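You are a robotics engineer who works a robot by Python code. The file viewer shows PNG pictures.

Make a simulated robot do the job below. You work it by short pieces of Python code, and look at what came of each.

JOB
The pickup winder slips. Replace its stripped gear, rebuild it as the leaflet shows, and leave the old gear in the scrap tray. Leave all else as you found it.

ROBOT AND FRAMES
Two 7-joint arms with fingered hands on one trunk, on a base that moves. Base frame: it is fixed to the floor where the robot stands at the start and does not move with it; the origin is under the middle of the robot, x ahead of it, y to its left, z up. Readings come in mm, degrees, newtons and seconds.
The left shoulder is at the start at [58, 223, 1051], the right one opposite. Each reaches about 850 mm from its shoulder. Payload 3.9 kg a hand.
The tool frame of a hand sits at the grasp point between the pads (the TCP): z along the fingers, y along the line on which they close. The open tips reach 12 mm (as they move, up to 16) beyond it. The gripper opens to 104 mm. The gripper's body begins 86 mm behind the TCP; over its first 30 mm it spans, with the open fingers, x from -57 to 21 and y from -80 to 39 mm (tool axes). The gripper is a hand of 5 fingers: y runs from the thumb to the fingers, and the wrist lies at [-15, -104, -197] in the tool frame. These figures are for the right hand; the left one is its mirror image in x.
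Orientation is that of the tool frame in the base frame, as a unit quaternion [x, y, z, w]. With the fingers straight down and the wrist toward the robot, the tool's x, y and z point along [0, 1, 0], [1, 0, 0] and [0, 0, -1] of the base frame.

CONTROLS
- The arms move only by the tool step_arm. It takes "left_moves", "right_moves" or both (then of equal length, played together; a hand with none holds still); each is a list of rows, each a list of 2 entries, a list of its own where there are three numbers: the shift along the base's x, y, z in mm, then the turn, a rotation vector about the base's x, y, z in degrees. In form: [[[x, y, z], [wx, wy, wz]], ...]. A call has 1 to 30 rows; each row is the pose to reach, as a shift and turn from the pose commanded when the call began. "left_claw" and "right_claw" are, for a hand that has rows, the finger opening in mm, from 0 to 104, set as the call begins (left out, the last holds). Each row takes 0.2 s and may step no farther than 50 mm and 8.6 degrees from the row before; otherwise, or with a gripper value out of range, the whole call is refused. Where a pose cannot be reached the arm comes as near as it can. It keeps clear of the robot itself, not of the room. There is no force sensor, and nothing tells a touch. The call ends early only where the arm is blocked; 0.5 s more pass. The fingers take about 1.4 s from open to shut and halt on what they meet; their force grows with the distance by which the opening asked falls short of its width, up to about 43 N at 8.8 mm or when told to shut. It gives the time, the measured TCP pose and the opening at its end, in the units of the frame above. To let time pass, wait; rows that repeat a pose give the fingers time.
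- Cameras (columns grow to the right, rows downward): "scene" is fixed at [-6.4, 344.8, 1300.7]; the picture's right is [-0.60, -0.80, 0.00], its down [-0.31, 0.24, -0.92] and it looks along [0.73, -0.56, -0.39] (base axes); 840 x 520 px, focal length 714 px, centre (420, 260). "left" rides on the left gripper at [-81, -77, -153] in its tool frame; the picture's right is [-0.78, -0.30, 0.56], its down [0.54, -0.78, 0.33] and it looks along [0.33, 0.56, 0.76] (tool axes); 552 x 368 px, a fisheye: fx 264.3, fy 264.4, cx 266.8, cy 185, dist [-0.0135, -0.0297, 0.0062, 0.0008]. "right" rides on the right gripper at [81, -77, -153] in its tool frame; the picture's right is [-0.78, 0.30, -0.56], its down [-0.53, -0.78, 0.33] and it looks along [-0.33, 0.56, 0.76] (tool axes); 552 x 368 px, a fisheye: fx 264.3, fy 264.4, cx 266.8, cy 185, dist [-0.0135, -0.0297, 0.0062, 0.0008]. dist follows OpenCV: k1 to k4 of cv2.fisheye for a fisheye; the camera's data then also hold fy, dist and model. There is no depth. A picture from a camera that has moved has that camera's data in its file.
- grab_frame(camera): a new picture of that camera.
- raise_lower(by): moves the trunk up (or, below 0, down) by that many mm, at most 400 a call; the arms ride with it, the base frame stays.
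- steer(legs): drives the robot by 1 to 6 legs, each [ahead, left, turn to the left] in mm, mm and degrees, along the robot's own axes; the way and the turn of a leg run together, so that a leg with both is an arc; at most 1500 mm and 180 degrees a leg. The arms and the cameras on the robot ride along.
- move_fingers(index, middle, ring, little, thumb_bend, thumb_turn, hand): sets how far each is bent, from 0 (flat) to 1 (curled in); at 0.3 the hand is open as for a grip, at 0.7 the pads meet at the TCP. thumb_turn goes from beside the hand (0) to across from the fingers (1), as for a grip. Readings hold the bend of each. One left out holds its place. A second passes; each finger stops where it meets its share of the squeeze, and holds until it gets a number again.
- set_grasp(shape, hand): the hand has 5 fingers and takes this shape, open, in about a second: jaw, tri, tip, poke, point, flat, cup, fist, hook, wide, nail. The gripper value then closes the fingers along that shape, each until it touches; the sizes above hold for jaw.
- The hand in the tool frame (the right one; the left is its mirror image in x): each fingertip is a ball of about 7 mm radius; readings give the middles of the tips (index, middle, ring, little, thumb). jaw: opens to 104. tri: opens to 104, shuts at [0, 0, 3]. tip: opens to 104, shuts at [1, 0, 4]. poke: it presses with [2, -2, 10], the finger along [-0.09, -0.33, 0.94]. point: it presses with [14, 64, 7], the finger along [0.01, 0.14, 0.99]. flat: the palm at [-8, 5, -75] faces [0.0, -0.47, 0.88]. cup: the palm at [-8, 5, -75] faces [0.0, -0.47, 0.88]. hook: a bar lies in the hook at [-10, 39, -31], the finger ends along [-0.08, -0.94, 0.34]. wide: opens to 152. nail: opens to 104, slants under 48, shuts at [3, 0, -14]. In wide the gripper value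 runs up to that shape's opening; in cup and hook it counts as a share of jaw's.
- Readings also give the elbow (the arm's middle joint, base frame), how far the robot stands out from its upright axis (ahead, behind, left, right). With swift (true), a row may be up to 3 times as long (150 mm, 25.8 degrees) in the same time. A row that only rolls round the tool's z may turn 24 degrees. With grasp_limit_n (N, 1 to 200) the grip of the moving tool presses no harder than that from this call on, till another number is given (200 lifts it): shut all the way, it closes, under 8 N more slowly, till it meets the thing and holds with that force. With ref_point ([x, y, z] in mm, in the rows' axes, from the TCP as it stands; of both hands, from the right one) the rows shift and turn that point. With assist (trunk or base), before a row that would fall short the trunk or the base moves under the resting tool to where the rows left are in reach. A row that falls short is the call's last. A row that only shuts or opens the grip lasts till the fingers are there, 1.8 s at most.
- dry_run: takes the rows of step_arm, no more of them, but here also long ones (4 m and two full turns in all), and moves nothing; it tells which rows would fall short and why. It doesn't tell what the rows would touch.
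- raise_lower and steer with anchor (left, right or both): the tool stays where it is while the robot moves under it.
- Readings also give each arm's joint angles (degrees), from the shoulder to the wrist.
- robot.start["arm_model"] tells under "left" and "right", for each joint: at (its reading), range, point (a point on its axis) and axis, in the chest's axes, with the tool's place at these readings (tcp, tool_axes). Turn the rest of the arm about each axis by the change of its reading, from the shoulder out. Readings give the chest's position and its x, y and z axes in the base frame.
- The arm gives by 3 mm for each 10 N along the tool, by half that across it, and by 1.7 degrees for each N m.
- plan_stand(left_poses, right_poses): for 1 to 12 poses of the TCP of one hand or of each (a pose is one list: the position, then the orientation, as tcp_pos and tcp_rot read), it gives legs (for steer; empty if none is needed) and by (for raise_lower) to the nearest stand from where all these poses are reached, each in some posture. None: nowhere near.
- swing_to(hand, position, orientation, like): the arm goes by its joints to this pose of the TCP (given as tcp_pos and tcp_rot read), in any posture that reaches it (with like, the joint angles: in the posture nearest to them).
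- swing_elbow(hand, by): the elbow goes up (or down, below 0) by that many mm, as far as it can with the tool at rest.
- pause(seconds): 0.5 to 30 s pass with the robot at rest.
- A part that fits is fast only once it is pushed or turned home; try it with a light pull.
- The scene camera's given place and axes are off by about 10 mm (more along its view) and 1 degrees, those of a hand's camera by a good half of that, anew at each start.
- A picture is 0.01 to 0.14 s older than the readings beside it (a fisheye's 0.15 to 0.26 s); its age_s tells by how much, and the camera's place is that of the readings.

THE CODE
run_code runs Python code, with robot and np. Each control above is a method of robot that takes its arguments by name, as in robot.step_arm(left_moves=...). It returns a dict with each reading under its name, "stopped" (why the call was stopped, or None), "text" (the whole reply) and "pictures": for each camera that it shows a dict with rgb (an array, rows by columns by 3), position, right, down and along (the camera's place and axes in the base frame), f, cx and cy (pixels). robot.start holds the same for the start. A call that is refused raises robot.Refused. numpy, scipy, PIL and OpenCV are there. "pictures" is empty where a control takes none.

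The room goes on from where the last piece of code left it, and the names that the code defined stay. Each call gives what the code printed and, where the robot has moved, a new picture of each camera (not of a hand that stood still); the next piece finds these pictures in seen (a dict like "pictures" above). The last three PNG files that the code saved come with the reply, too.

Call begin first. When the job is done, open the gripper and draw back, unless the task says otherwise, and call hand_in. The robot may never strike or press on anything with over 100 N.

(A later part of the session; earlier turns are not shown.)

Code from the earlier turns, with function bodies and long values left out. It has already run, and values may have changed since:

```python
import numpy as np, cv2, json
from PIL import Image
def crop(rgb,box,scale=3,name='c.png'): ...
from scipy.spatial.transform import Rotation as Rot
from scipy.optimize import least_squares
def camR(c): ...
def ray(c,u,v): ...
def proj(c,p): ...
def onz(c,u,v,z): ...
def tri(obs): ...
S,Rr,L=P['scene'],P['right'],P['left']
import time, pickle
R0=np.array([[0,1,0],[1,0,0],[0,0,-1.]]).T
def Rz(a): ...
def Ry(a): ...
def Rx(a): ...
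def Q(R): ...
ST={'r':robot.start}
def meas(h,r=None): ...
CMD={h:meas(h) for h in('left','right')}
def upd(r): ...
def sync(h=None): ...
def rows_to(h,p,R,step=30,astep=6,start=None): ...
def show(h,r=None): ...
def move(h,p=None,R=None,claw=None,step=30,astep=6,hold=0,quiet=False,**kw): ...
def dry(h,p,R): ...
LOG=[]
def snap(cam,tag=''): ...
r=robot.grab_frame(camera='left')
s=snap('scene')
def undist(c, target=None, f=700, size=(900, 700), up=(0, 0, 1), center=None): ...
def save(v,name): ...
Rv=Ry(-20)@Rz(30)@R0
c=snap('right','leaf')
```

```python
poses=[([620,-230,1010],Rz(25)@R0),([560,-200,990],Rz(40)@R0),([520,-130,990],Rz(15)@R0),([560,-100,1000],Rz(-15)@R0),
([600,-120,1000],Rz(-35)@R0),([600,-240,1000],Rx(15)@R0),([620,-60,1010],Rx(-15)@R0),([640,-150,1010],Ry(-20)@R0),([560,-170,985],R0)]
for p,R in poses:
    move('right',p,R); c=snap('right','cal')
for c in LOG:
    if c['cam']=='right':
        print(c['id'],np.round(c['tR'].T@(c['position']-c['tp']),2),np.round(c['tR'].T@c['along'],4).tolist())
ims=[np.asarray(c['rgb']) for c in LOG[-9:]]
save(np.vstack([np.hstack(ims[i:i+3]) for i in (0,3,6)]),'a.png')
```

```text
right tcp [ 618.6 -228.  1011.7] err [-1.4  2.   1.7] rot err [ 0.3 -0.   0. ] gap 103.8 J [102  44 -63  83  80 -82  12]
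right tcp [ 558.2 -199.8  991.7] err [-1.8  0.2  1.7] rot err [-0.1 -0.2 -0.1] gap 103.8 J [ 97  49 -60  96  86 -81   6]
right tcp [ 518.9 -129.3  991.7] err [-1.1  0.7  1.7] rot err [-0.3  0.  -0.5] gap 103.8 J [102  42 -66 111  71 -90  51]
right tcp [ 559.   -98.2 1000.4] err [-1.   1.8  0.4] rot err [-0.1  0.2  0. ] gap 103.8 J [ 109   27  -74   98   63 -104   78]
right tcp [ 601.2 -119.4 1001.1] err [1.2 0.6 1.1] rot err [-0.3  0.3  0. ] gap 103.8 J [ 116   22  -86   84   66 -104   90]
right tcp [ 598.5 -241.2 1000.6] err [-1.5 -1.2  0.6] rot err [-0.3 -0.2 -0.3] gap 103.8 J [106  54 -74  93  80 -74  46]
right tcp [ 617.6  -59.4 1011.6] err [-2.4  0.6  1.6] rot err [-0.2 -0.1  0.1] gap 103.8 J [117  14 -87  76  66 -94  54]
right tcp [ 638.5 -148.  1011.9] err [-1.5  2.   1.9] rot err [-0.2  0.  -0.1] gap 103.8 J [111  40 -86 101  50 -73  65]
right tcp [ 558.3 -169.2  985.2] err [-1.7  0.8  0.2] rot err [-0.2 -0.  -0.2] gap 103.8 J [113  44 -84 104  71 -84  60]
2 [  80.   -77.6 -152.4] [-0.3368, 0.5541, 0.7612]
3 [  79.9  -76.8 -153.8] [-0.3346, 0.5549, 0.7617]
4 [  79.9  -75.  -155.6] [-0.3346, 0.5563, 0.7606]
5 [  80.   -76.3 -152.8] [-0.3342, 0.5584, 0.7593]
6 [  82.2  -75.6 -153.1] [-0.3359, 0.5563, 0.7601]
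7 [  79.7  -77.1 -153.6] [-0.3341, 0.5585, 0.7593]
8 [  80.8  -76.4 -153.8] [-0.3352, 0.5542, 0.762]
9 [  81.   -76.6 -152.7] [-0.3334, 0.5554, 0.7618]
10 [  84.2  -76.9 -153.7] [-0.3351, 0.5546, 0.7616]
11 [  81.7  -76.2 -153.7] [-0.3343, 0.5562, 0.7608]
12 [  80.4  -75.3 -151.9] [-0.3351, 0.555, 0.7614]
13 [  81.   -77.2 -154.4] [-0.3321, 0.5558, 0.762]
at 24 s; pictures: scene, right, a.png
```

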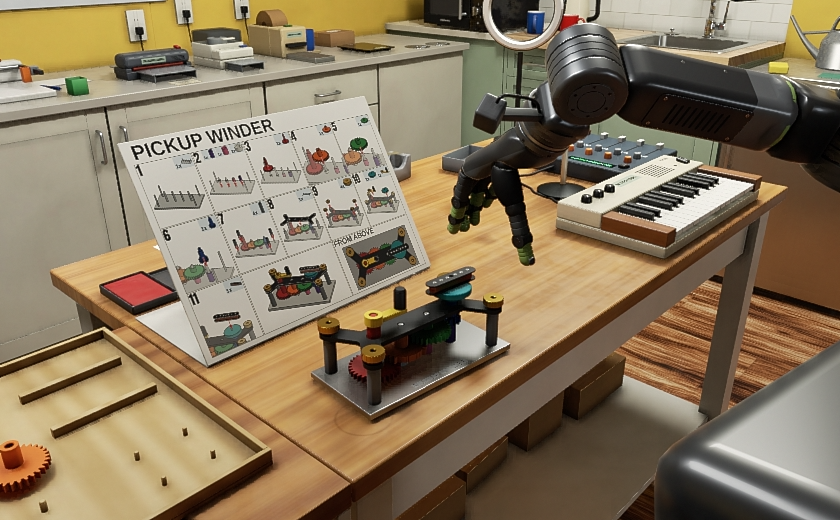

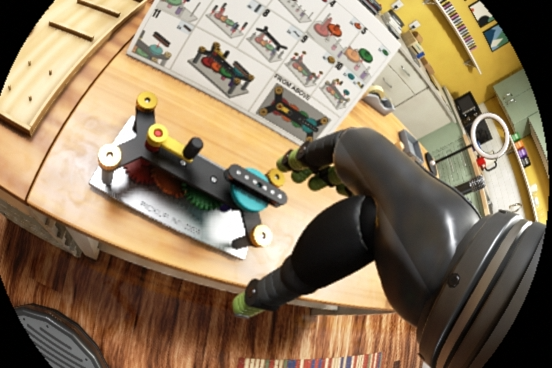

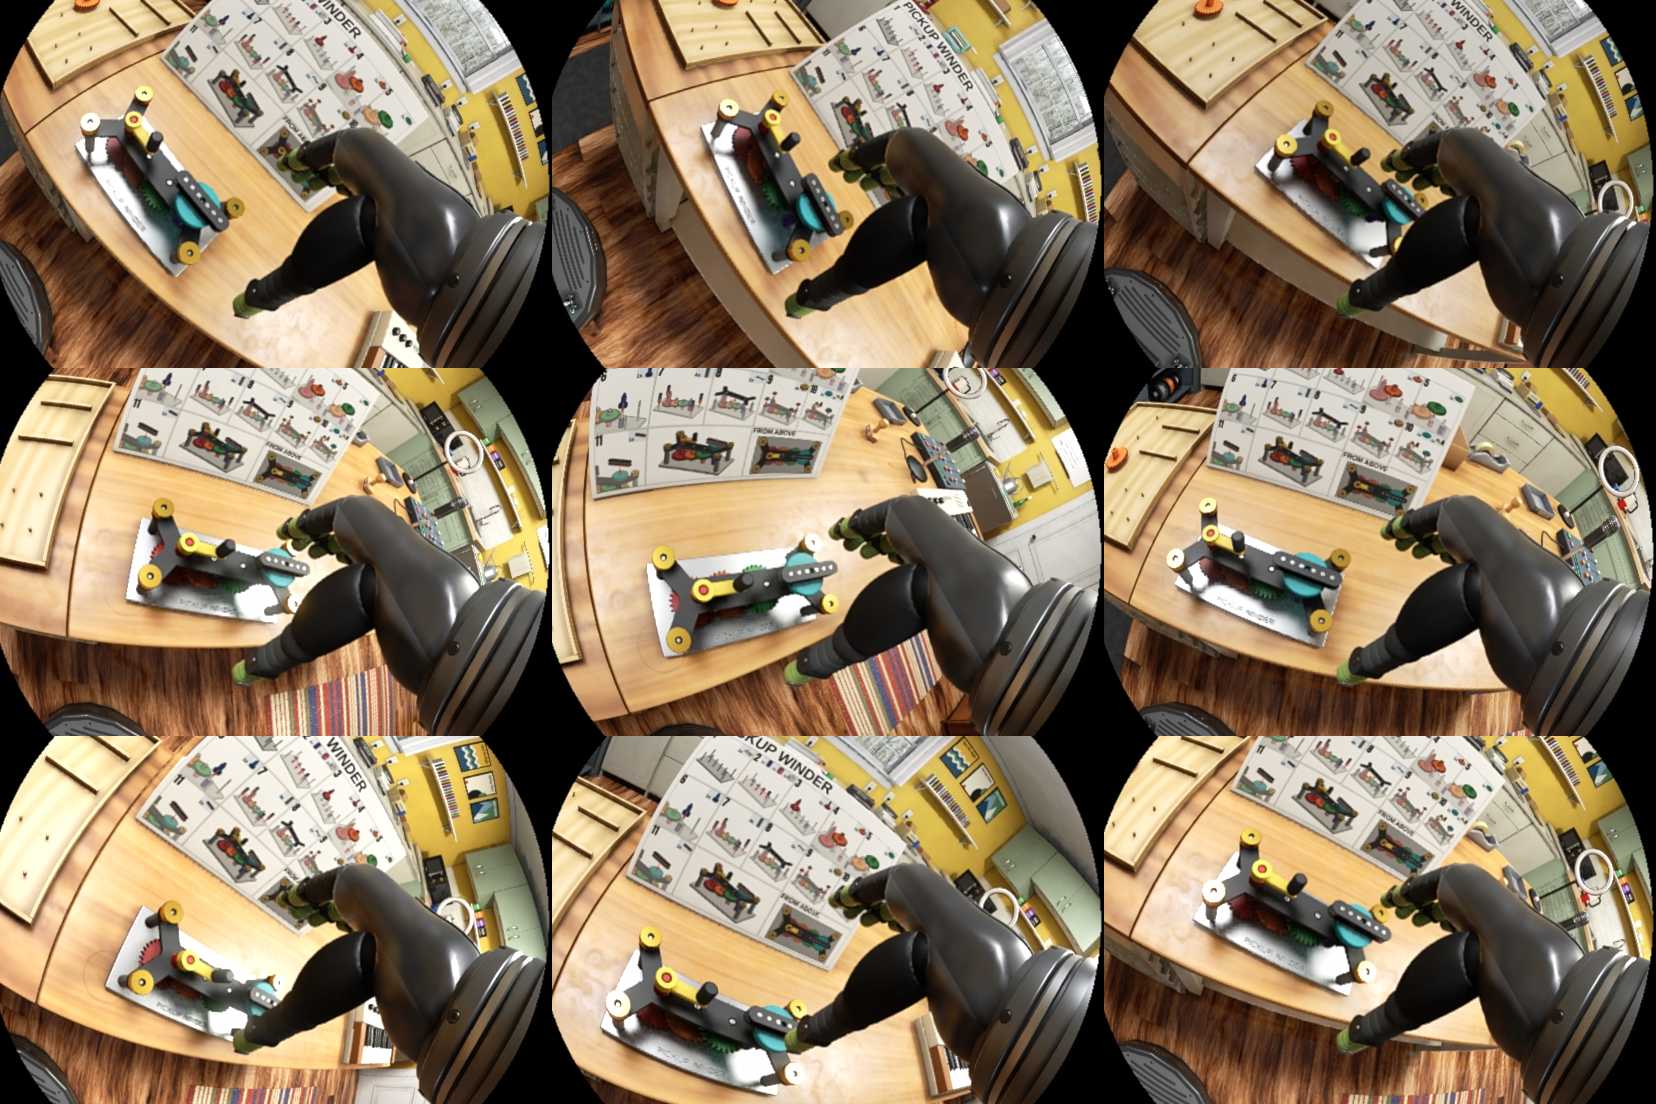

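```python
from scipy.sparse import lil_matrix
def handmask(cam):
    m=np.ones((368,552),np.uint8)*255
    poly=np.array([[270,150],[345,118],[420,160],[490,200],[552,210],[552,368],[405,368],[410,305],[370,275],[250,325],[225,300],[300,225],[330,205],[275,185]])
    if cam=='left': poly=poly.copy(); poly[:,0]=540-poly[:,0]; poly[poly[:,0]<0,0]=0
    cv2.fillPoly(m,[poly.astype(np.int32)],0)
    u,v=np.meshgrid(np.arange(552),np.arange(368)); m[np.hypot(u-266.8,v-185)>265]=0
    return m
sift=cv2.SIFT_create(nfeatures=3000,contrastThreshold=0.02,enable_precise_upscale=True)
def feats(c):
    if 'kp' not in c:
        g=cv2.cvtColor(np.asarray(c['rgb']).astype(np.uint8),cv2.COLOR_RGB2GRAY)
        k,d=sift.detectAndCompute(g,handmask(c['cam']) if c['cam']!='scene' else None)
        c['kp']=np.array([x.pt for x in k]); d=np.sqrt(d/(d.sum(1,keepdims=True)+1e-9)); c['des']=d.astype(np.float32)
    return c['kp'],c['des']
def rays_cam(c,uv):
    x=(uv[:,0]-c['cx'])/c['f']; y=(uv[:,1]-c['cy'])/c.get('fy',c['f'])
    if c.get('model')=='fisheye':
        k=c['dist']; td=np.hypot(x,y)+1e-12; t=td.copy()
        for _ in range(20): t=td/(1+k[0]*t**2+k[1]*t**4+k[2]*t**6+k[3]*t**8)
        return np.c_[x/td*np.sin(t),y/td*np.sin(t),np.cos(t)]
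    d=np.c_[x,y,np.ones_like(x)]; return d/np.linalg.norm(d,axis=1,keepdims=True)
def tracks_of(V,thr=0.025):
    par={}
    def find(a):
        while par.setdefault(a,a)!=a: a=par[a]
        return a
    bf=cv2.BFMatcher()
    for i in range(len(V)):
        for j in range(i+1,len(V)):
            ki,di=feats(V[i]);kj,dj=feats(V[j])
            ms=[m for m,n in bf.knnMatch(di,dj,k=2) if m.distance<0.72*n.distance]
            if not ms: continue
            a=np.array([m.queryIdx for m in ms]);b=np.array([m.trainIdx for m in ms])
            ra=rays_cam(V[i],ki[a])@camR(V[i]).T; rb=rays_cam(V[j],kj[b])@camR(V[j]).T
            t=V[j]['position']-V[i]['position']; n=np.cross(t,ra); n/=np.linalg.norm(n,axis=1,keepdims=True)
            ok=np.abs((n*rb).sum(1))<thr
            for x,y in zip(a[ok],b[ok]): par[find((i,x))]=find((j,y))
    T={}
    for k in list(par): T.setdefault(find(k),[]).append(k)
    out=[]
    for t in T.values():
        if len(t)>=3 and len({i for i,_ in t})==len(t):
            obs=[(i,*V[i]['kp'][x]) for i,x in t]
            p,e=tri([(V[i],u,v) for i,u,v in obs])
            if np.abs(e).max()<8 and np.linalg.norm(p-V[t[0][0]]['position'])<5000: out.append((p,obs))
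    return out
V=[c for c in LOG if c['cam']=='right']
t0=time.time(); TR=tracks_of(V); print(len(TR),sum(len(o) for _,o in TR),time.time()-t0)
def projc(c,q):
    if c.get('model')=='fisheye':
        k=c['dist']; r=np.hypot(q[:,0],q[:,1]); t=np.arctan2(r,q[:,2])
        s=t*(1+k[0]*t**2+k[1]*t**4+k[2]*t**6+k[3]*t**8)/np.maximum(r,1e-9)
        return np.c_[c['cx']+c['f']*q[:,0]*s,c['cy']+c['fy']*q[:,1]*s]
    return np.c_[c['cx']+c['f']*q[:,0]/q[:,2],c['cy']+c['f']*q[:,1]/q[:,2]]
def ortho(M):
    u,_,vt=np.linalg.svd(M); return u@vt
def BA(V,TR,sp=0.5,sr=0.1,sig=0.35,iters=15):
    # unknown: mount (6, camera axes), per-view offsets (6), points; Gauss-Newton with Schur by sparse solve
    import scipy.sparse as sps, scipy.sparse.linalg as spl
    vi=np.array([i for _,o in TR for i,_,_ in o]); pi=np.array([k for k,(_,o) in enumerate(TR) for _ in o]); uv=np.array([[u,v] for _,o in TR for _,u,v in o])
    C=np.array([c['position'] for c in V]); Rm=np.array([ortho(camR(c)) for c in V]); nv=len(V); npt=len(TR)
    x=np.r_[np.zeros(6+6*nv),np.array([p for p,_ in TR]).ravel()]
    def res(m,pv,X):
        d=m[None]+pv
        Rc=Rm@Rot.from_rotvec(np.radians(d[:,3:])).as_matrix(); Cc=C+np.einsum('nij,nj->ni',Rm,d[:,:3])
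        q=np.einsum('nji,nj->ni',Rc[vi],X[pi]-Cc[vi]); return projc(V[0],q)-uv
    N=len(vi); ar=np.arange(N)
    for it in range(iters):
        m=x[:6];pv=x[6:6+6*nv].reshape(nv,6);X=x[6+6*nv:].reshape(-1,3)
        r=res(m,pv,X); e=np.linalg.norm(r,axis=1); w=1/np.sqrt(1+(e/(3.0 if it<3 else 0.6))**2)/sig
        I=[];J=[];D=[]
        for k in range(6):
            dm=np.zeros(6);dm[k]=1e-4; g=(res(m+dm,pv,X)-r)/1e-4*w[:,None]
            for a in range(2):
                I+=[2*ar+a,2*ar+a];J+=[np.full(N,k),6+6*vi+k];D+=[g[:,a],g[:,a]]
        for k in range(3):
            dx=np.zeros(3);dx[k]=1e-3; g=(res(m,pv,X+dx)-r)/1e-3*w[:,None]
            for a in range(2): I.append(2*ar+a);J.append(6+6*nv+3*pi+k);D.append(g[:,a])
        A=sps.csr_matrix((np.concatenate(D),(np.concatenate(I),np.concatenate(J))),shape=(2*N,len(x)))
        pr=np.r_[[1/8.]*3,[1/1.]*3,np.tile([1/sp]*3+[1/sr]*3,nv),np.zeros(3*npt)]**2
        H=(A.T@A+sps.diags(pr+1e-6)).tocsc(); dx=spl.spsolve(H,-(A.T@(r*w[:,None]).ravel())-pr*x); x=x+dx
    m=x[:6];pv=x[6:6+6*nv].reshape(nv,6);X=x[6+6*nv:].reshape(-1,3); e=np.linalg.norm(res(m,pv,X),axis=1)
    lu=spl.splu(H); sd=[np.sqrt(lu.solve(np.eye(len(x),1,-k).ravel())[k]) for k in range(6)]
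    print('mount',np.round(m,2).tolist(),'sd',np.round(sd,2).tolist(),'median err',np.round(np.median(e),3))
    print('per view sd',np.round(pv.std(0),3).tolist())
    return m,pv,X
m,pv,X=BA(V,TR,1,0.2); print(np.round(pv,2).tolist())
m,pv,X=BA(V,TR,0.05,0.01)
```

```text
1294 6692 9.539546251296997
mount [-0.64, 4.26, -5.68, 0.05, 0.29, 0.03] sd [1.34, 1.02, 1.54, 0.16, 0.14, 0.16] median err 0.15
per view sd [0.775, 0.601, 0.935, 0.143, 0.151, 0.124]
[[0.25, -0.75, -0.53, -0.03, -0.04, 0.04], [-1.36, -0.2, 0.48, -0.09, -0.05, -0.0], [-0.93, 0.07, 0.85, -0.04, -0.08, -0.03], [-1.1, 0.67, -1.43, -0.11, 0.13, 0.13], [0.58, 0.5, -0.37, -0.04, 0.02, 0.07], [0.13, 0.27, 0.49, 0.12, -0.26, -0.34], [0.65, 0.47, -0.98, 0.15, -0.02, 0.05], [0.83, 0.87, -1.46, -0.15, 0.05, 0.05], [1.21, -0.88, 0.96, 0.09, -0.13, 0.08], [0.17, -0.75, 1.11, -0.22, 0.04, -0.1], [0.06, -0.65, -0.41, -0.0, -0.06, -0.07], [-0.51, 0.45, 1.19, 0.32, 0.39, 0.12]]
mount [-1.22, 4.63, -6.17, 0.15, 0.21, 0.05] sd [0.17, 0.12, 0.16, 0.01, 0.02, 0.01] median err 0.232
per view sd [0.289, 0.184, 0.117, 0.075, 0.099, 0.075]
at 24 s; pictures: none, as the robot has not moved
```

```python
cmds=[([450,-200,1030],R0),([600,-200,1020],R0),([740,-190,1020],Rv)]+poses
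for c,(p,R) in zip(V,cmds): c['cp']=np.array(p,float); c['cR']=R
m,pv,X=BA(V,TR,2,0.4)
Cs=[];Rs=[]
for c,d in zip(V,pv):
    Rm=ortho(camR(c)); d=d+m
    Cs.append(c['position']+Rm@d[:3]); Rs.append(Rm@Rot.from_rotvec(np.radians(d[3:])).as_matrix())
Cs=np.array(Cs);Rs=np.array(Rs)
NOM={'right':(np.array([81,-77,-153.]),ortho(np.array([[-0.777,0.296,-0.556],[-0.534,-0.778,0.331],[-0.3346,0.5557,0.7611]]).T))}
def handeye(tp,tR,cam='right',offs=True):
    t0,Rn=NOM[cam]
    def f(x):
        Rg=Rot.from_rotvec(np.radians(x[9:12])).as_matrix(); out=[]
        for p,R,C,Rc in zip(tp,tR,Cs,Rs):
            Cp=p+R@(t0+x[:3]); Rp=R@Rn@Rot.from_rotvec(np.radians(x[3:6])).as_matrix()
            Cg=(1+x[12]/100)*Rg@(C-Cs.mean(0))+Cs.mean(0)+x[6:9]
            out.append(np.r_[Cg-Cp,np.degrees(Rot.from_matrix(Rg@Rc@Rp.T).as_rotvec())*5])
        return np.array(out).ravel()
    s=least_squares(f,np.zeros(13)); r=s.fun.reshape(-1,6)/[1,1,1,5,5,5]
    print(np.round(s.x,2).tolist(),'\n res sd',np.round(r.std(0),2).tolist()); return r
r1=handeye([c['tp'] for c in V],[c['tR'] for c in V])
r2=handeye([c['cp'] for c in V],[c['cR'] for c in V])
print(np.round(r2,2).tolist())
print(ST['r']['text'])
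```

```text
mount [-0.73, 4.13, -5.24, 0.04, 0.28, 0.03] sd [2.51, 1.95, 2.86, 0.31, 0.27, 0.29] median err 0.15
per view sd [0.792, 0.615, 0.947, 0.144, 0.152, 0.124]
[-0.0, -5.71, 1.4, -0.08, 0.3, 0.0, 0.32, -0.11, -4.13, -0.03, 0.16, -0.1, -0.11] 
 res sd [0.87, 0.8, 0.68, 0.08, 0.16, 0.16]
[1.75, -6.57, 0.97, 0.05, 0.59, -0.17, 0.21, 0.11, -4.7, -0.13, -0.06, 0.04, -0.09] 
 res sd [0.78, 0.53, 0.51, 0.14, 0.18, 0.08]
[[1.23, -0.58, -0.01, 0.2, 0.18, -0.01], [0.92, 0.11, 0.07, 0.17, 0.18, -0.02], [0.53, -0.25, 0.23, -0.22, 0.08, 0.05], [-1.23, -0.31, 0.52, 0.26, -0.12, 0.05], [-0.34, 0.55, 0.49, -0.05, -0.12, -0.11], [0.92, -1.02, 0.09, -0.05, 0.1, 0.04], [-0.93, 0.03, 0.37, 0.1, 0.04, 0.07], [0.06, 0.06, 0.08, -0.01, 0.07, -0.15], [0.24, 0.02, -0.16, -0.03, -0.17, -0.14], [-0.34, 0.73, -0.38, -0.17, 0.05, 0.02], [0.0, 0.97, 0.16, -0.11, 0.15, 0.06], [-1.06, -0.29, -1.47, -0.05, -0.46, -0.03]]
time_s: 24.1
left_tcp_pos: [558.0, 398.6, 1011.6]
left_tcp_rot: [0.707, 0.707, -0.001, 0.0]
left_finger_gap: 103.8
left_shape: jaw
left_bend: [0.3, 0.3, 0.3, 0.3, 0.3, 0.97]
left_fingertips: [[-6.0, 58.3, 3.4], [11.3, 59.4, 4.3], [27.9, 59.8, 0.1], [42.7, 56.9, -19.3], [-0.3, -59.1, 2.1]]
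left_joint angles: [79.4, 55.3, -28.2, 92.0, 61.4, -99.7, 17.5]
left_elbow: [243.6, 486.1, 1002.6]
right_tcp_pos: [558.3, -169.2, 985.2]
right_tcp_rot: [0.708, 0.706, -0.001, 0.001]
right_finger_gap: 103.8
right_shape: jaw
right_bend: [0.3, 0.3, 0.3, 0.3, 0.3, 0.97]
right_fingertips: [[5.6, 58.1, 3.0], [-11.2, 58.9, 3.5], [-28.4, 59.7, -0.2], [-42.4, 57.2, -19.1], [-0.4, -58.3, 1.6]]
right_joint angles: [113.1, 44.1, -83.7, 104.5, 71.1, -84.5, 60.4]
right_elbow: [302.0, -437.6, 1116.5]
right joints allow a turn about the tool's z of: [130.0, -140.0]
trunk travel left (down, up): [-175.0, 216.0]
robot x, y, heading: [0.5, 0.2, 0.2]
stands out: [636.0, 423.0, 563.0, 504.0]
chest position: [19.4, -0.2, 1057.3]
chest axes: [[0.986, -0.0001, -0.1665], [0.0, 1.0, -0.0007], [0.1665, 0.0007, 0.986]]
at 24 s; pictures: none, as the robot has not moved
```

```python
MOUNT={'right':np.array([-0.9,4.3,-5.7,0.05,0.3,0.03]),'left':np.zeros(6),'scene':np.zeros(6)}
def setpose(c,C,Rm):
    if 'raw' not in c: c['raw']=(np.array(c['position']),ortho(camR(c)))
    c['position']=np.array(C); c['right'],c['down'],c['along']=Rm.T.copy()
def applym(c,d):
    C,Rm=c.get('raw') or (np.array(c['position']),ortho(camR(c)))
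    setpose(c,C+Rm@d[:3],Rm@Rot.from_rotvec(np.radians(d[3:])).as_matrix())
m,pv,X=BA(V,TR,0.8,0.15); MOUNT['right']=m
for c,d in zip(V,pv): applym(c,m+d)
MAP={'X':[],'D':[],'I':[]}
def addmap(V,TR,X):
    for (p,obs),x in zip(TR,X):
        e=[np.linalg.norm(proj(V[i],x)-[u,v]) for i,u,v in obs]
        if max(e)>1.0: continue
        dirs=np.array([(x-V[i]['position'])/np.linalg.norm(x-V[i]['position']) for i,_,_ in obs])
        if np.linalg.norm(dirs[:,None]-dirs[None],axis=2).max()<0.06: continue
        if 540<x[0]<700 and -240<x[1]<10 and x[2]>815: continue   # the winder itself
        k=len(MAP['X']); MAP['X'].append(x)
        for i,u,v in obs:
            j=np.argmin(np.linalg.norm(V[i]['kp']-[u,v],axis=1)); MAP['D'].append(V[i]['des'][j]); MAP['I'].append(k)
addmap(V,TR,X); print(len(MAP['X']))
def localize(c,sp=1.0,sr=0.2,rad=5,quiet=False):
    applym(c,MOUNT[c['cam']]); kp,des=feats(c)
    XX=np.array(MAP['X']);D=np.array(MAP['D']);I=np.array(MAP['I'])
    uv=proj(c,XX); sim=des@D.T
    dist=np.linalg.norm(kp[:,None]-uv[None],axis=2)[:,I]
    sim[dist>rad]=0; j=sim.argmax(1); ok=sim.max(1)>0.92
    Xm=XX[I[j[ok]]]; um=kp[ok]; C0=c['position'].copy(); Rm=ortho(camR(c))
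    def rs(d): return projc(c,(Xm-C0-Rm@d[:3])@(Rm@Rot.from_rotvec(np.radians(d[3:])).as_matrix()))-um
    d=np.zeros(6); pr=np.array([1/sp]*3+[1/sr]*3)
    if len(Xm)<8: print('few matches',len(Xm)); return c
    for sc in (3,2,1,0.6,0.4,0.4,0.4):
        r=rs(d); w=1/(1+(np.linalg.norm(r,axis=1)/sc)**2)/0.35
        Jm=np.array([((rs(d+np.eye(6)[k]*1e-4)-r)/1e-4*w[:,None]).ravel() for k in range(6)]).T
        H=Jm.T@Jm+np.diag(pr**2); d=d-np.linalg.solve(H,Jm.T@(r*w[:,None]).ravel()+pr**2*d)
    e=np.linalg.norm(rs(d),axis=1); c['locd']=d
    setpose(c,C0+Rm@d[:3],Rm@Rot.from_rotvec(np.radians(d[3:])).as_matrix())
    if not quiet: print('loc',c['cam'],c.get('id'),'inl',(e<0.8).sum(),'/',len(e),'d',np.round(d,2).tolist(),'sd',np.round(np.sqrt(np.diag(np.linalg.inv(H)))[:3],2).tolist())
    return c
def look(cam,tag='',**k):
    c=snap(cam,tag)
    if cam!='scene': c['cp'],c['cR']=CMD[cam][0].copy(),CMD[cam][1].copy()
    return localize(c,**k)
XX=np.array(MAP['X']); sel=(XX[:,0]<800)&(XX[:,0]>480)&(abs(XX[:,2]-820)<15); print(np.round(XX[sel],1)[:40].tolist())
Rside=Ry(-35)@Rz(31)@R0
move('right',[500,-170,985],Rside)
move('right',[495,-170,910],Rside)
c=look('right','side1'); save(undist(c,[615,-115,860],f=1100,size=(1200,800)),'a.png')
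move('right',[490,-110,910],Rside)
c=look('right','side2'); save(undist(c,[615,-115,860],f=1100,size=(1200,800)),'b.png')
```

```text
mount [-0.62, 4.29, -5.73, 0.05, 0.29, 0.02] sd [1.08, 0.82, 1.25, 0.13, 0.11, 0.12] median err 0.151
per view sd [0.77, 0.594, 0.927, 0.142, 0.151, 0.123]
967
[[568.1, 113.3, 826.7], [580.7, 101.0, 805.8], [659.3, 167.4, 814.9], [758.3, 171.3, 816.5], [758.9, 171.8, 815.7], [777.0, 127.6, 807.7], [791.2, 76.0, 824.8], [798.0, 33.8, 824.1], [798.2, 26.4, 820.9], [792.4, 16.6, 811.9], [595.7, 211.9, 814.1], [648.8, 220.6, 815.7], [725.3, 294.9, 818.4], [578.3, -35.0, 812.6], [791.9, 50.8, 822.3], [496.7, 63.0, 808.0], [632.7, 150.7, 812.8], [608.9, 90.6, 806.4], [791.5, 147.3, 813.2], [797.5, 52.7, 828.3], [595.1, 210.9, 815.5], [794.8, 37.8, 820.2], [623.1, 99.1, 807.6], [557.4, -23.9, 809.6], [775.6, 105.5, 805.9], [788.2, 81.3, 820.6], [569.0, 100.9, 806.8], [781.7, 89.1, 808.7], [780.9, 89.0, 809.6], [680.0, 110.9, 806.7], [797.6, 76.0, 823.9], [793.1, 17.2, 811.1], [799.7, 9.6, 820.2], [554.8, -7.9, 809.7], [651.5, 208.6, 807.1], [595.1, -177.8, 812.3], [783.3, 98.2, 826.1], [788.6, 34.0, 812.6], [573.3, 119.6, 825.3], [614.6, 83.4, 812.1]]
right tcp [ 498.6 -169.7  987.3] err [-1.4  0.3  2.3] rot err [-0.  -0.1 -0.2] gap 103.8 J [104  66 -84 138  38 -58  50]
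right tcp [ 495.2 -170.   910.8] err [0.2 0.  0.8] rot err [ 0.1 -0.1 -0.2] gap 103.8 J [ 95  67 -90 140  20 -55  59]
loc right 14 inl 98 / 107 d [0.79, -1.26, 1.93, 0.14, 0.11, 0.07] sd [0.83, 0.8, 0.61]
right tcp [ 490.2 -109.2  911.3] err [0.2 0.8 1.3] rot err [ 0.1 -0.  -0.3] gap 103.8 J [ 94  54 -90 140  16 -68  63]
loc right 15 inl 66 / 78 d [0.51, -0.34, 1.8, -0.05, 0.02, 0.09] sd [0.84, 0.82, 0.58]
at 28 s; pictures: scene, right, a.png, b.png
```

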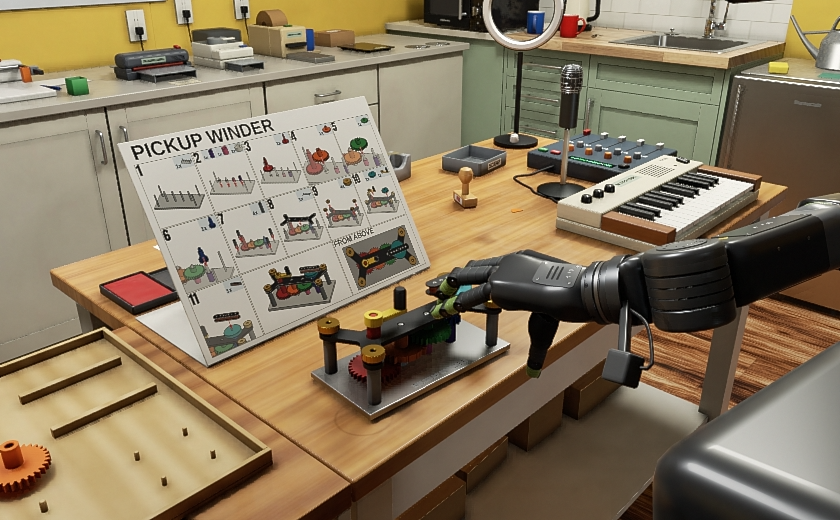

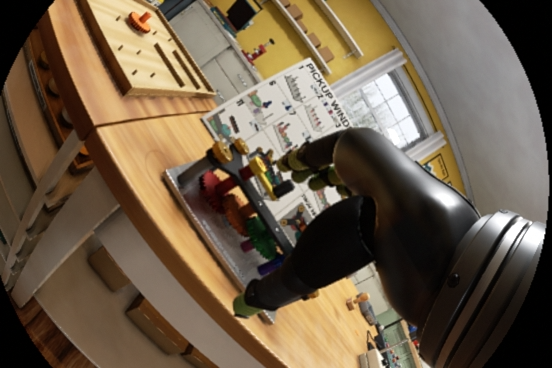

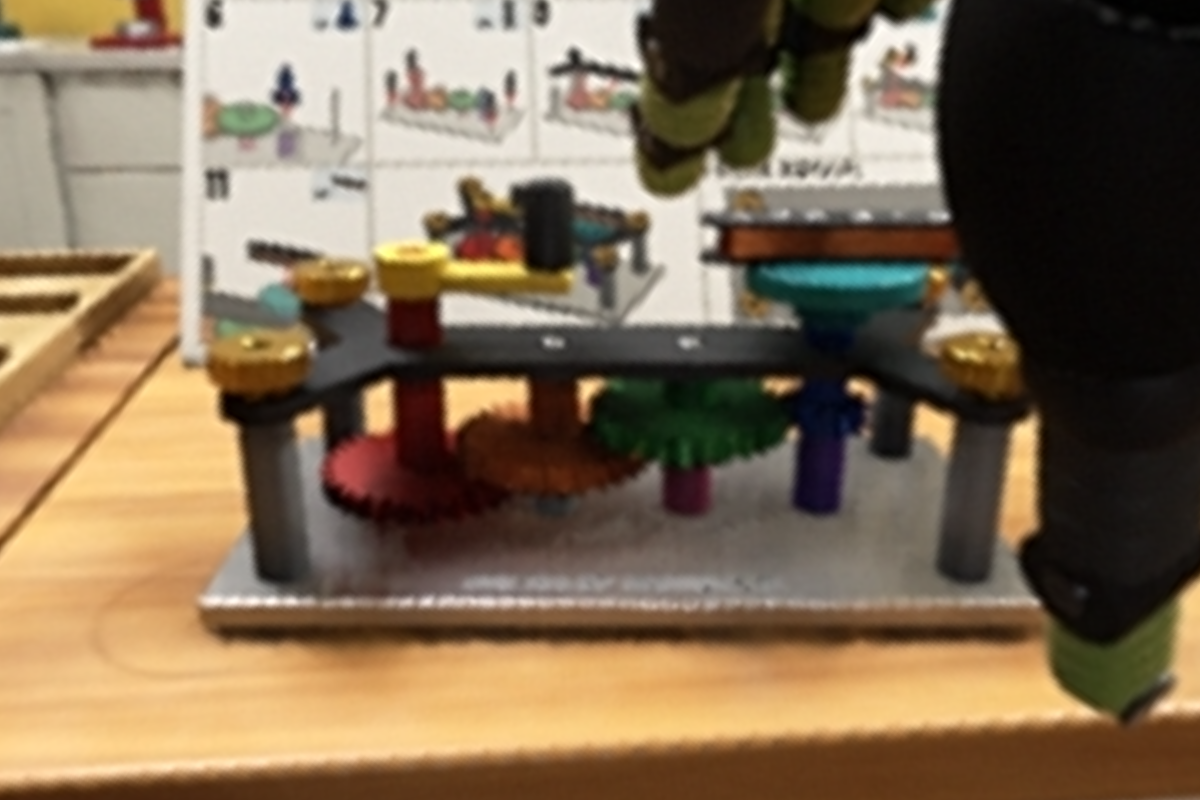

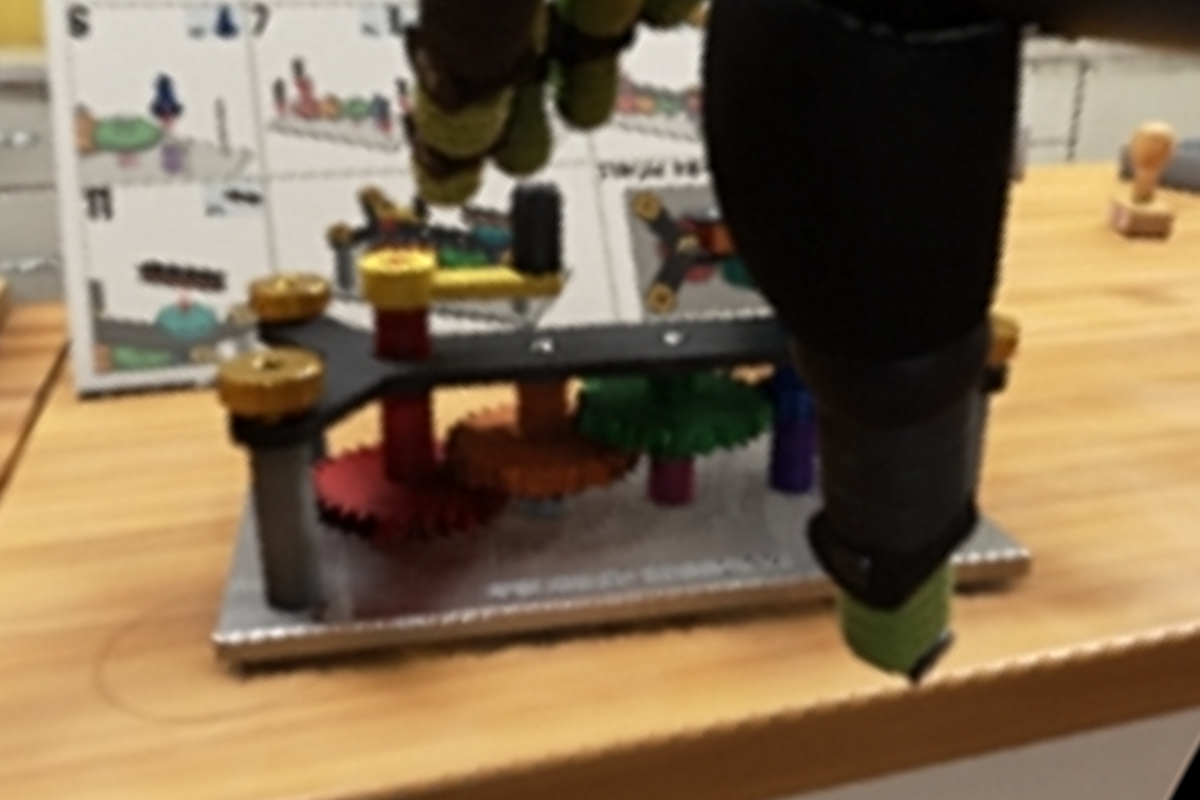

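```python
from PIL import ImageDraw
G=LOG
pts={'nBL':[(8,163,140),(9,111,190),(13,146.5,99),(5,144,93)],'nFL':[(8,150,208),(9,127,272),(13,109,154),(5,90,120)],
'nBR':[(9,259,173),(13,277,176),(5,235,206)],'nFR':[(9,277,236),(13,262,235.5),(5,189,252)],'hub':[(8,190,175),(9,151,222),(13,157,132),(5,133,119)]}
W={}
for k,o in pts.items():
    p,e=tri([(G[i],u,v) for i,u,v in o]); W[k]=p; print(k,p,np.array(e).ravel())
def rect(c,cen,half=20,s=8,z=None,ang=0):
    # plan view on plane z: up = +x, left = +y
    hx,hy=(half,half) if np.isscalar(half) else half
    H,Wd=int(2*hx*s),int(2*hy*s); u,v=np.meshgrid(np.arange(Wd),np.arange(H))
    d=np.c_[(H/2-v.ravel())/s,(Wd/2-u.ravel())/s,np.zeros(u.size)]@Rz(ang).T
    p=d+[cen[0],cen[1],cen[2] if z is None else z]
    mm=proj(c,p).reshape(H,Wd,2).astype(np.float32)
    return cv2.remap(np.asarray(c['rgb']).astype(np.uint8),mm[...,0],mm[...,1],cv2.INTER_CUBIC)
def cross(im,s=8,rs=(),lab=''):
    im=im.copy();H,Wd=im.shape[:2]
    for a,b in(((Wd//2,0),(Wd//2,H//2-8)),((Wd//2,H//2+8),(Wd//2,H)),((0,H//2),(Wd//2-8,H//2)),((Wd//2+8,H//2),(Wd,H//2))): cv2.line(im,a,b,(0,255,0),1)
    for r in rs: cv2.circle(im,(Wd//2*16,H//2*16),int(r*s*16),(0,255,255),1,cv2.LINE_AA,4)
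    if lab: cv2.putText(im,lab,(3,14),0,0.5,(255,255,255),1)
    return im
def montage(keys,ids,half=16,s=6,rs=(11,),name='a.png'):
    save(np.vstack([np.hstack([cross(rect(G[i],W[k],half,s),s,rs,f'{k} {i}') for i in ids]) for k in keys]),name)
montage(list(pts),[3,5,6,8,9,10,11,12],rs=(12,))
```

```text
nBL [668.5 -18.2 885.1] [ 0.3 -0.7  0.  -0.6  0.   0.7 -0.7 -0. ]
nFL [583.4 -26.4 887.4] [ 0.3 -0.6 -0.2 -0.1  0.1 -0.2 -0.7  0.5]
nBR [ 689.  -212.6  883.7] [ 0.4  0.2 -0.8 -0.2  0.6  0. ]
nFR [ 601.5 -220.6  883.6] [ 0.5 -0.5 -0.6 -0.3 -0.4  0.4]
hub [628.9 -57.  901.2] [-0.7 -0.8  0.6  0.3  0.4  0.6 -0.1 -0.2]
at 28 s; pictures: a.png
```

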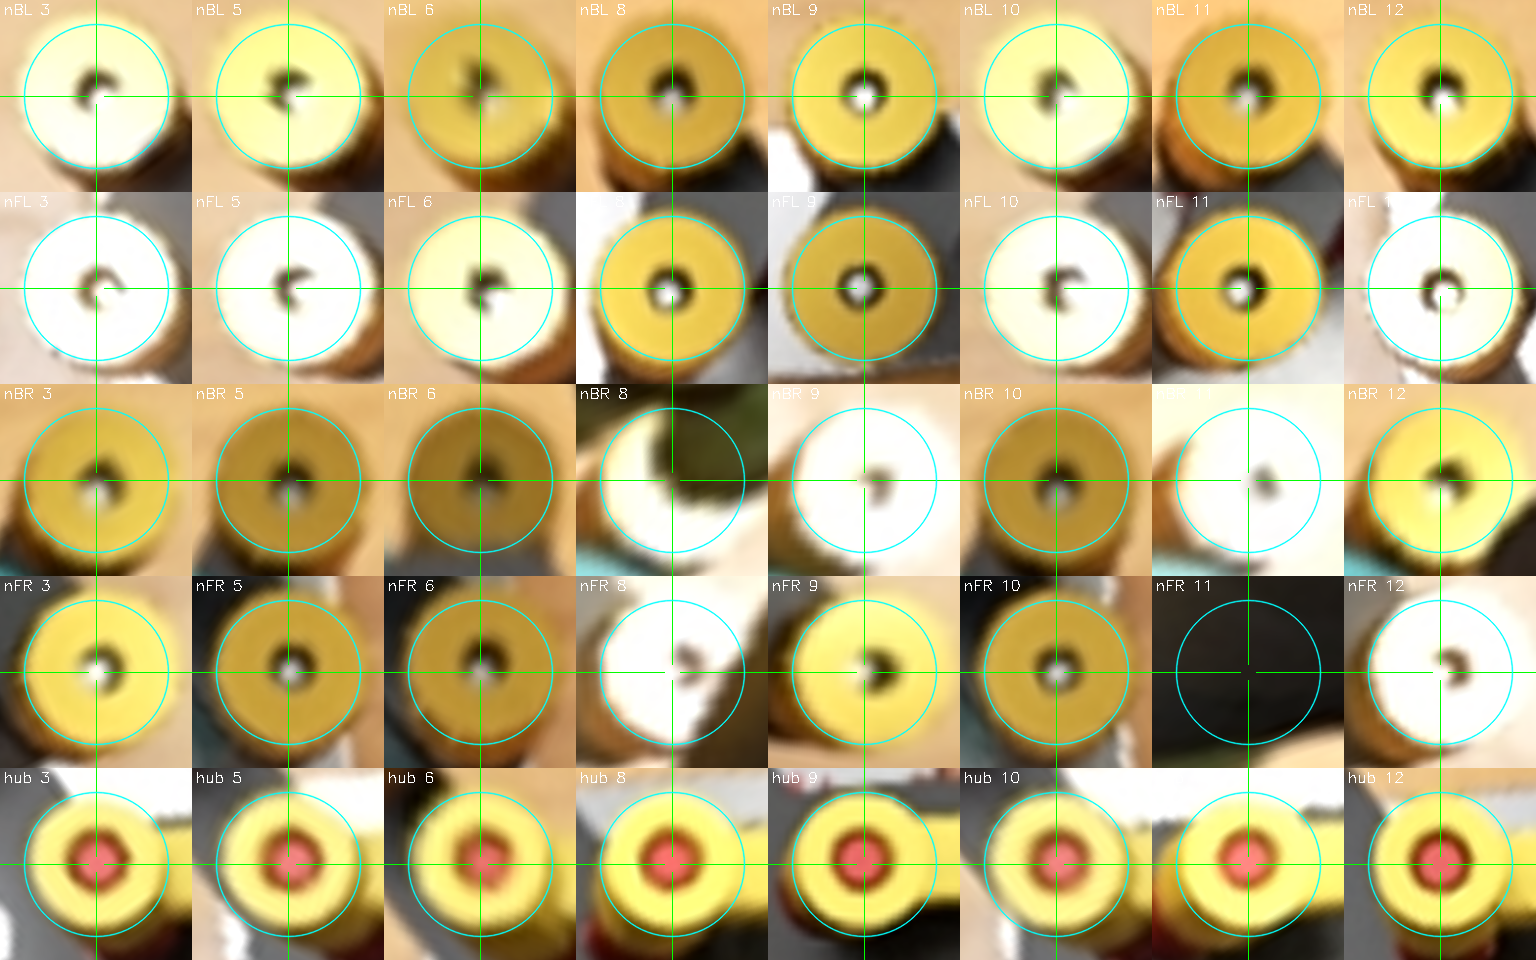

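```python
from scipy.ndimage import map_coordinates
def sample(c,uv):
    im=np.asarray(c['rgb']).astype(np.float32)
    if 'spl' not in c:
        from scipy.ndimage import spline_filter
        c['spl']=[spline_filter(im[...,k],3) for k in range(3)]
    return np.stack([map_coordinates(c['spl'][k],[uv[:,1],uv[:,0]],order=3,prefilter=False,mode='nearest') for k in range(3)],1)
def fitcircle(views,p,r,fixz=False,fixr=False,span=(2.0,1.3,1.0),arc=None,ming=12,quiet=False,n=48):
    x=np.r_[p,r].astype(float); ang=np.linspace(0,2*np.pi,n,endpoint=False); E=np.c_[np.cos(ang),np.sin(ang),0*ang]
    for sp in span:
        obs=[]
        for c in views:
            t=np.arange(-sp-0.2,sp+0.21,0.1)
            P3=x[:3]+E[:,None]*(x[3]+t)[None,:,None]; uv=proj(c,P3.reshape(-1,3))
            I=sample(c,uv).reshape(n,len(t),3); g=np.linalg.norm(I[:,4:]-I[:,:-4],axis=2)/0.4; tt=t[2:-2]
            k=g.argmax(1); tocam=c['position']-x[:3]; tocam=tocam[:2]/np.linalg.norm(tocam[:2])
            for a in range(n):
                if arc is not None and E[a,:2]@tocam>arc: continue
                if 0<k[a]<len(tt)-1 and g[a,k[a]]>ming:
                    d=x[:3]+E[a]*(x[3]+tt[k[a]])-c['position']; obs.append(np.r_[c['position'],d])
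        O=np.array(obs); x0=x.copy()
        def f(y):
            z=x0[2] if fixz else y[2]; rr=x0[3] if fixr else y[3]
            q=O[:,:2]+O[:,3:5]*((z-O[:,2])/O[:,5])[:,None]
            return np.r_[np.linalg.norm(q-y[:2],axis=1)-rr,(y-x0)*0.01]
        s=least_squares(f,x,loss='cauchy',f_scale=0.25); x=s.x
    if not quiet: print('circle',np.round(x,2).tolist(),'n',len(O),'mad',np.round(np.median(abs(s.fun)),2))
    return x
VV=[G[i] for i in (3,5,6,7,8,9,10,11,12,13)]
for k in ['nBL','nFL','nBR','nFR']:
    x=fitcircle(VV,np.r_[W[k][:2],887],13); W[k]=x[:3]
x=fitcircle(VV,W['hub'],11); x=fitcircle(VV,x[:3],5); W['hub']=x[:3]
cen=np.mean([W[k] for k in ['nBL','nFL','nBR','nFR']],0)
eu=(W['nBR']+W['nFR']-W['nBL']-W['nFL']); eu[2]=0; print('len',np.linalg.norm(eu)/2,'wid',np.linalg.norm(W['nBL']+W['nBR']-W['nFL']-W['nFR'])/2); eu/=np.linalg.norm(eu)
YAW=np.degrees(np.arctan2(eu[0],-eu[1])); ev=np.array([-eu[1],eu[0],0]); print(cen,YAW)
def wp(u,v,z): return np.array([cen[0],cen[1],0])+eu*u+ev*v+[0,0,z]
def wuv(p): d=np.asarray(p)-cen; return np.array([d@eu,d@ev,p[2]])
print(wuv(W['hub']))
def elev(c,v=0,u0=-125,u1=125,z0=800,z1=940,s=6,grid=True):
    U,Z=np.meshgrid(np.arange(u0,u1,1/s),np.arange(z1,z0,-1/s))
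    p=wp(0,v,0)+U.reshape(-1,1)*eu+Z.reshape(-1,1)*[0,0,1]
    mm=proj(c,p).reshape(*U.shape,2).astype(np.float32)
    im=cv2.remap(np.asarray(c['rgb']).astype(np.uint8),mm[...,0],mm[...,1],cv2.INTER_CUBIC)
    im=(255*(im/255.)**0.7).astype(np.uint8)
    if grid:
        for z in range(int(np.ceil(z0/10)*10),z1,10):
            y=int((z1-z)*s); im[y,::6]=(0,255,255); cv2.putText(im,str(z),(0,y-2),0,0.45,(0,0,255),1)
        for u in range(int(np.ceil(u0/10)*10),u1,10):
            x=int((u-u0)*s); im[::6,x]=(0,255,255); cv2.putText(im,str(u),(x+1,12),0,0.4,(0,0,255),1)
    return im
save(elev(G[14]),'a.png')
save(cross(rect(G[9],wp(0,0,918),(70,125),6,ang=YAW)),'b.png')
```

```text
circle [668.8, -18.76, 886.12, 12.79] n 428 mad 0.26
circle [583.88, -26.45, 885.51, 12.86] n 456 mad 0.22
circle [687.4, -212.96, 885.13, 12.97] n 331 mad 0.26
circle [601.75, -220.62, 885.57, 12.73] n 340 mad 0.28
circle [629.58, -57.05, 901.11, 11.08] n 440 mad 0.2
circle [629.86, -57.08, 900.46, 5.33] n 480 mad 0.1
len 195.0423606174987 wid 85.63005356821219
[ 635.5 -119.7  885.6] 5.3631146162494785
[-62.9   0.3 900.5]
Traceback (most recent call last):
  File "code11", line 52, in <module>
    save(elev(G[14]),'a.png')
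         ~~~~^^^^^^^
  File "code11", line 48, in elev
    y=int((z1-z)*s); im[y,::6]=(0,255,255); cv2.putText(im,str(z),(0,y-2),0,0.45,(0,0,255),1)
                     ~~^^^^^^^
IndexError: index 840 is out of bounds for axis 0 with size 840
at 28 s; pictures: none, as the robot has not moved
```

```python
def elev(c,v=0,u0=-125,u1=125,z0=800,z1=940,s=6,grid=True,gam=0.7):
    U,Z=np.meshgrid(np.arange(u0,u1,1/s),np.arange(z1,z0,-1/s))
    p=wp(0,v,0)+U.reshape(-1,1)*eu+Z.reshape(-1,1)*[0,0,1]
    mm=proj(c,p).reshape(*U.shape,2).astype(np.float32)
    im=cv2.remap(np.asarray(c['rgb']).astype(np.uint8),mm[...,0],mm[...,1],cv2.INTER_CUBIC)
    im=(255*(im/255.)**gam).astype(np.uint8)
    if grid:
        for z in range(int(np.ceil((z0+1)/10)*10),int(z1),10):
            y=int((z1-z)*s); im[y,::6]=(0,255,255); cv2.putText(im,str(z),(0,y-2),0,0.45,(0,0,255),1)
        for u in range(int(np.ceil(u0/10)*10),int(u1),10):
            x=int((u-u0)*s); im[::6,x]=(0,255,255); cv2.putText(im,str(u),(x+1,12),0,0.4,(0,0,255),1)
    return im
def plan(c,z,u0=-125,u1=125,v0=-70,v1=70,s=6,gam=0.8):
    U,Vv=np.meshgrid(np.arange(u0,u1,1/s),np.arange(v1,v0,-1/s))
    p=wp(0,0,z)+U.reshape(-1,1)*eu+Vv.reshape(-1,1)*ev
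    mm=proj(c,p).reshape(*U.shape,2).astype(np.float32)
    im=cv2.remap(np.asarray(c['rgb']).astype(np.uint8),mm[...,0],mm[...,1],cv2.INTER_CUBIC)
    im=(255*(im/255.)**gam).astype(np.uint8)
    for z in range(int(np.ceil((v0+1)/10)*10),int(v1),10):
        y=int((v1-z)*s); im[y,::6]=(0,255,255); cv2.putText(im,str(z),(0,y-2),0,0.45,(0,0,255),1)
    for u in range(int(np.ceil(u0/10)*10),int(u1),10):
        x=int((u-u0)*s); im[::6,x]=(0,255,255); cv2.putText(im,str(u),(x+1,12),0,0.4,(0,0,255),1)
    return im
save(elev(G[14]),'a.png'); print(wuv(G[14]['position']),wuv(G[9]['position']),wuv(G[12]['position']))
save(np.vstack([plan(G[9],916,v0=-40,v1=40),plan(G[12],916,v0=-40,v1=40)]),'b.png')
```

```text
[  -7.9 -322.5  973.7] [-120.2  -45.7 1157.3] [ -64.9 -121.  1129.5]
at 28 s; pictures: a.png, b.png
```

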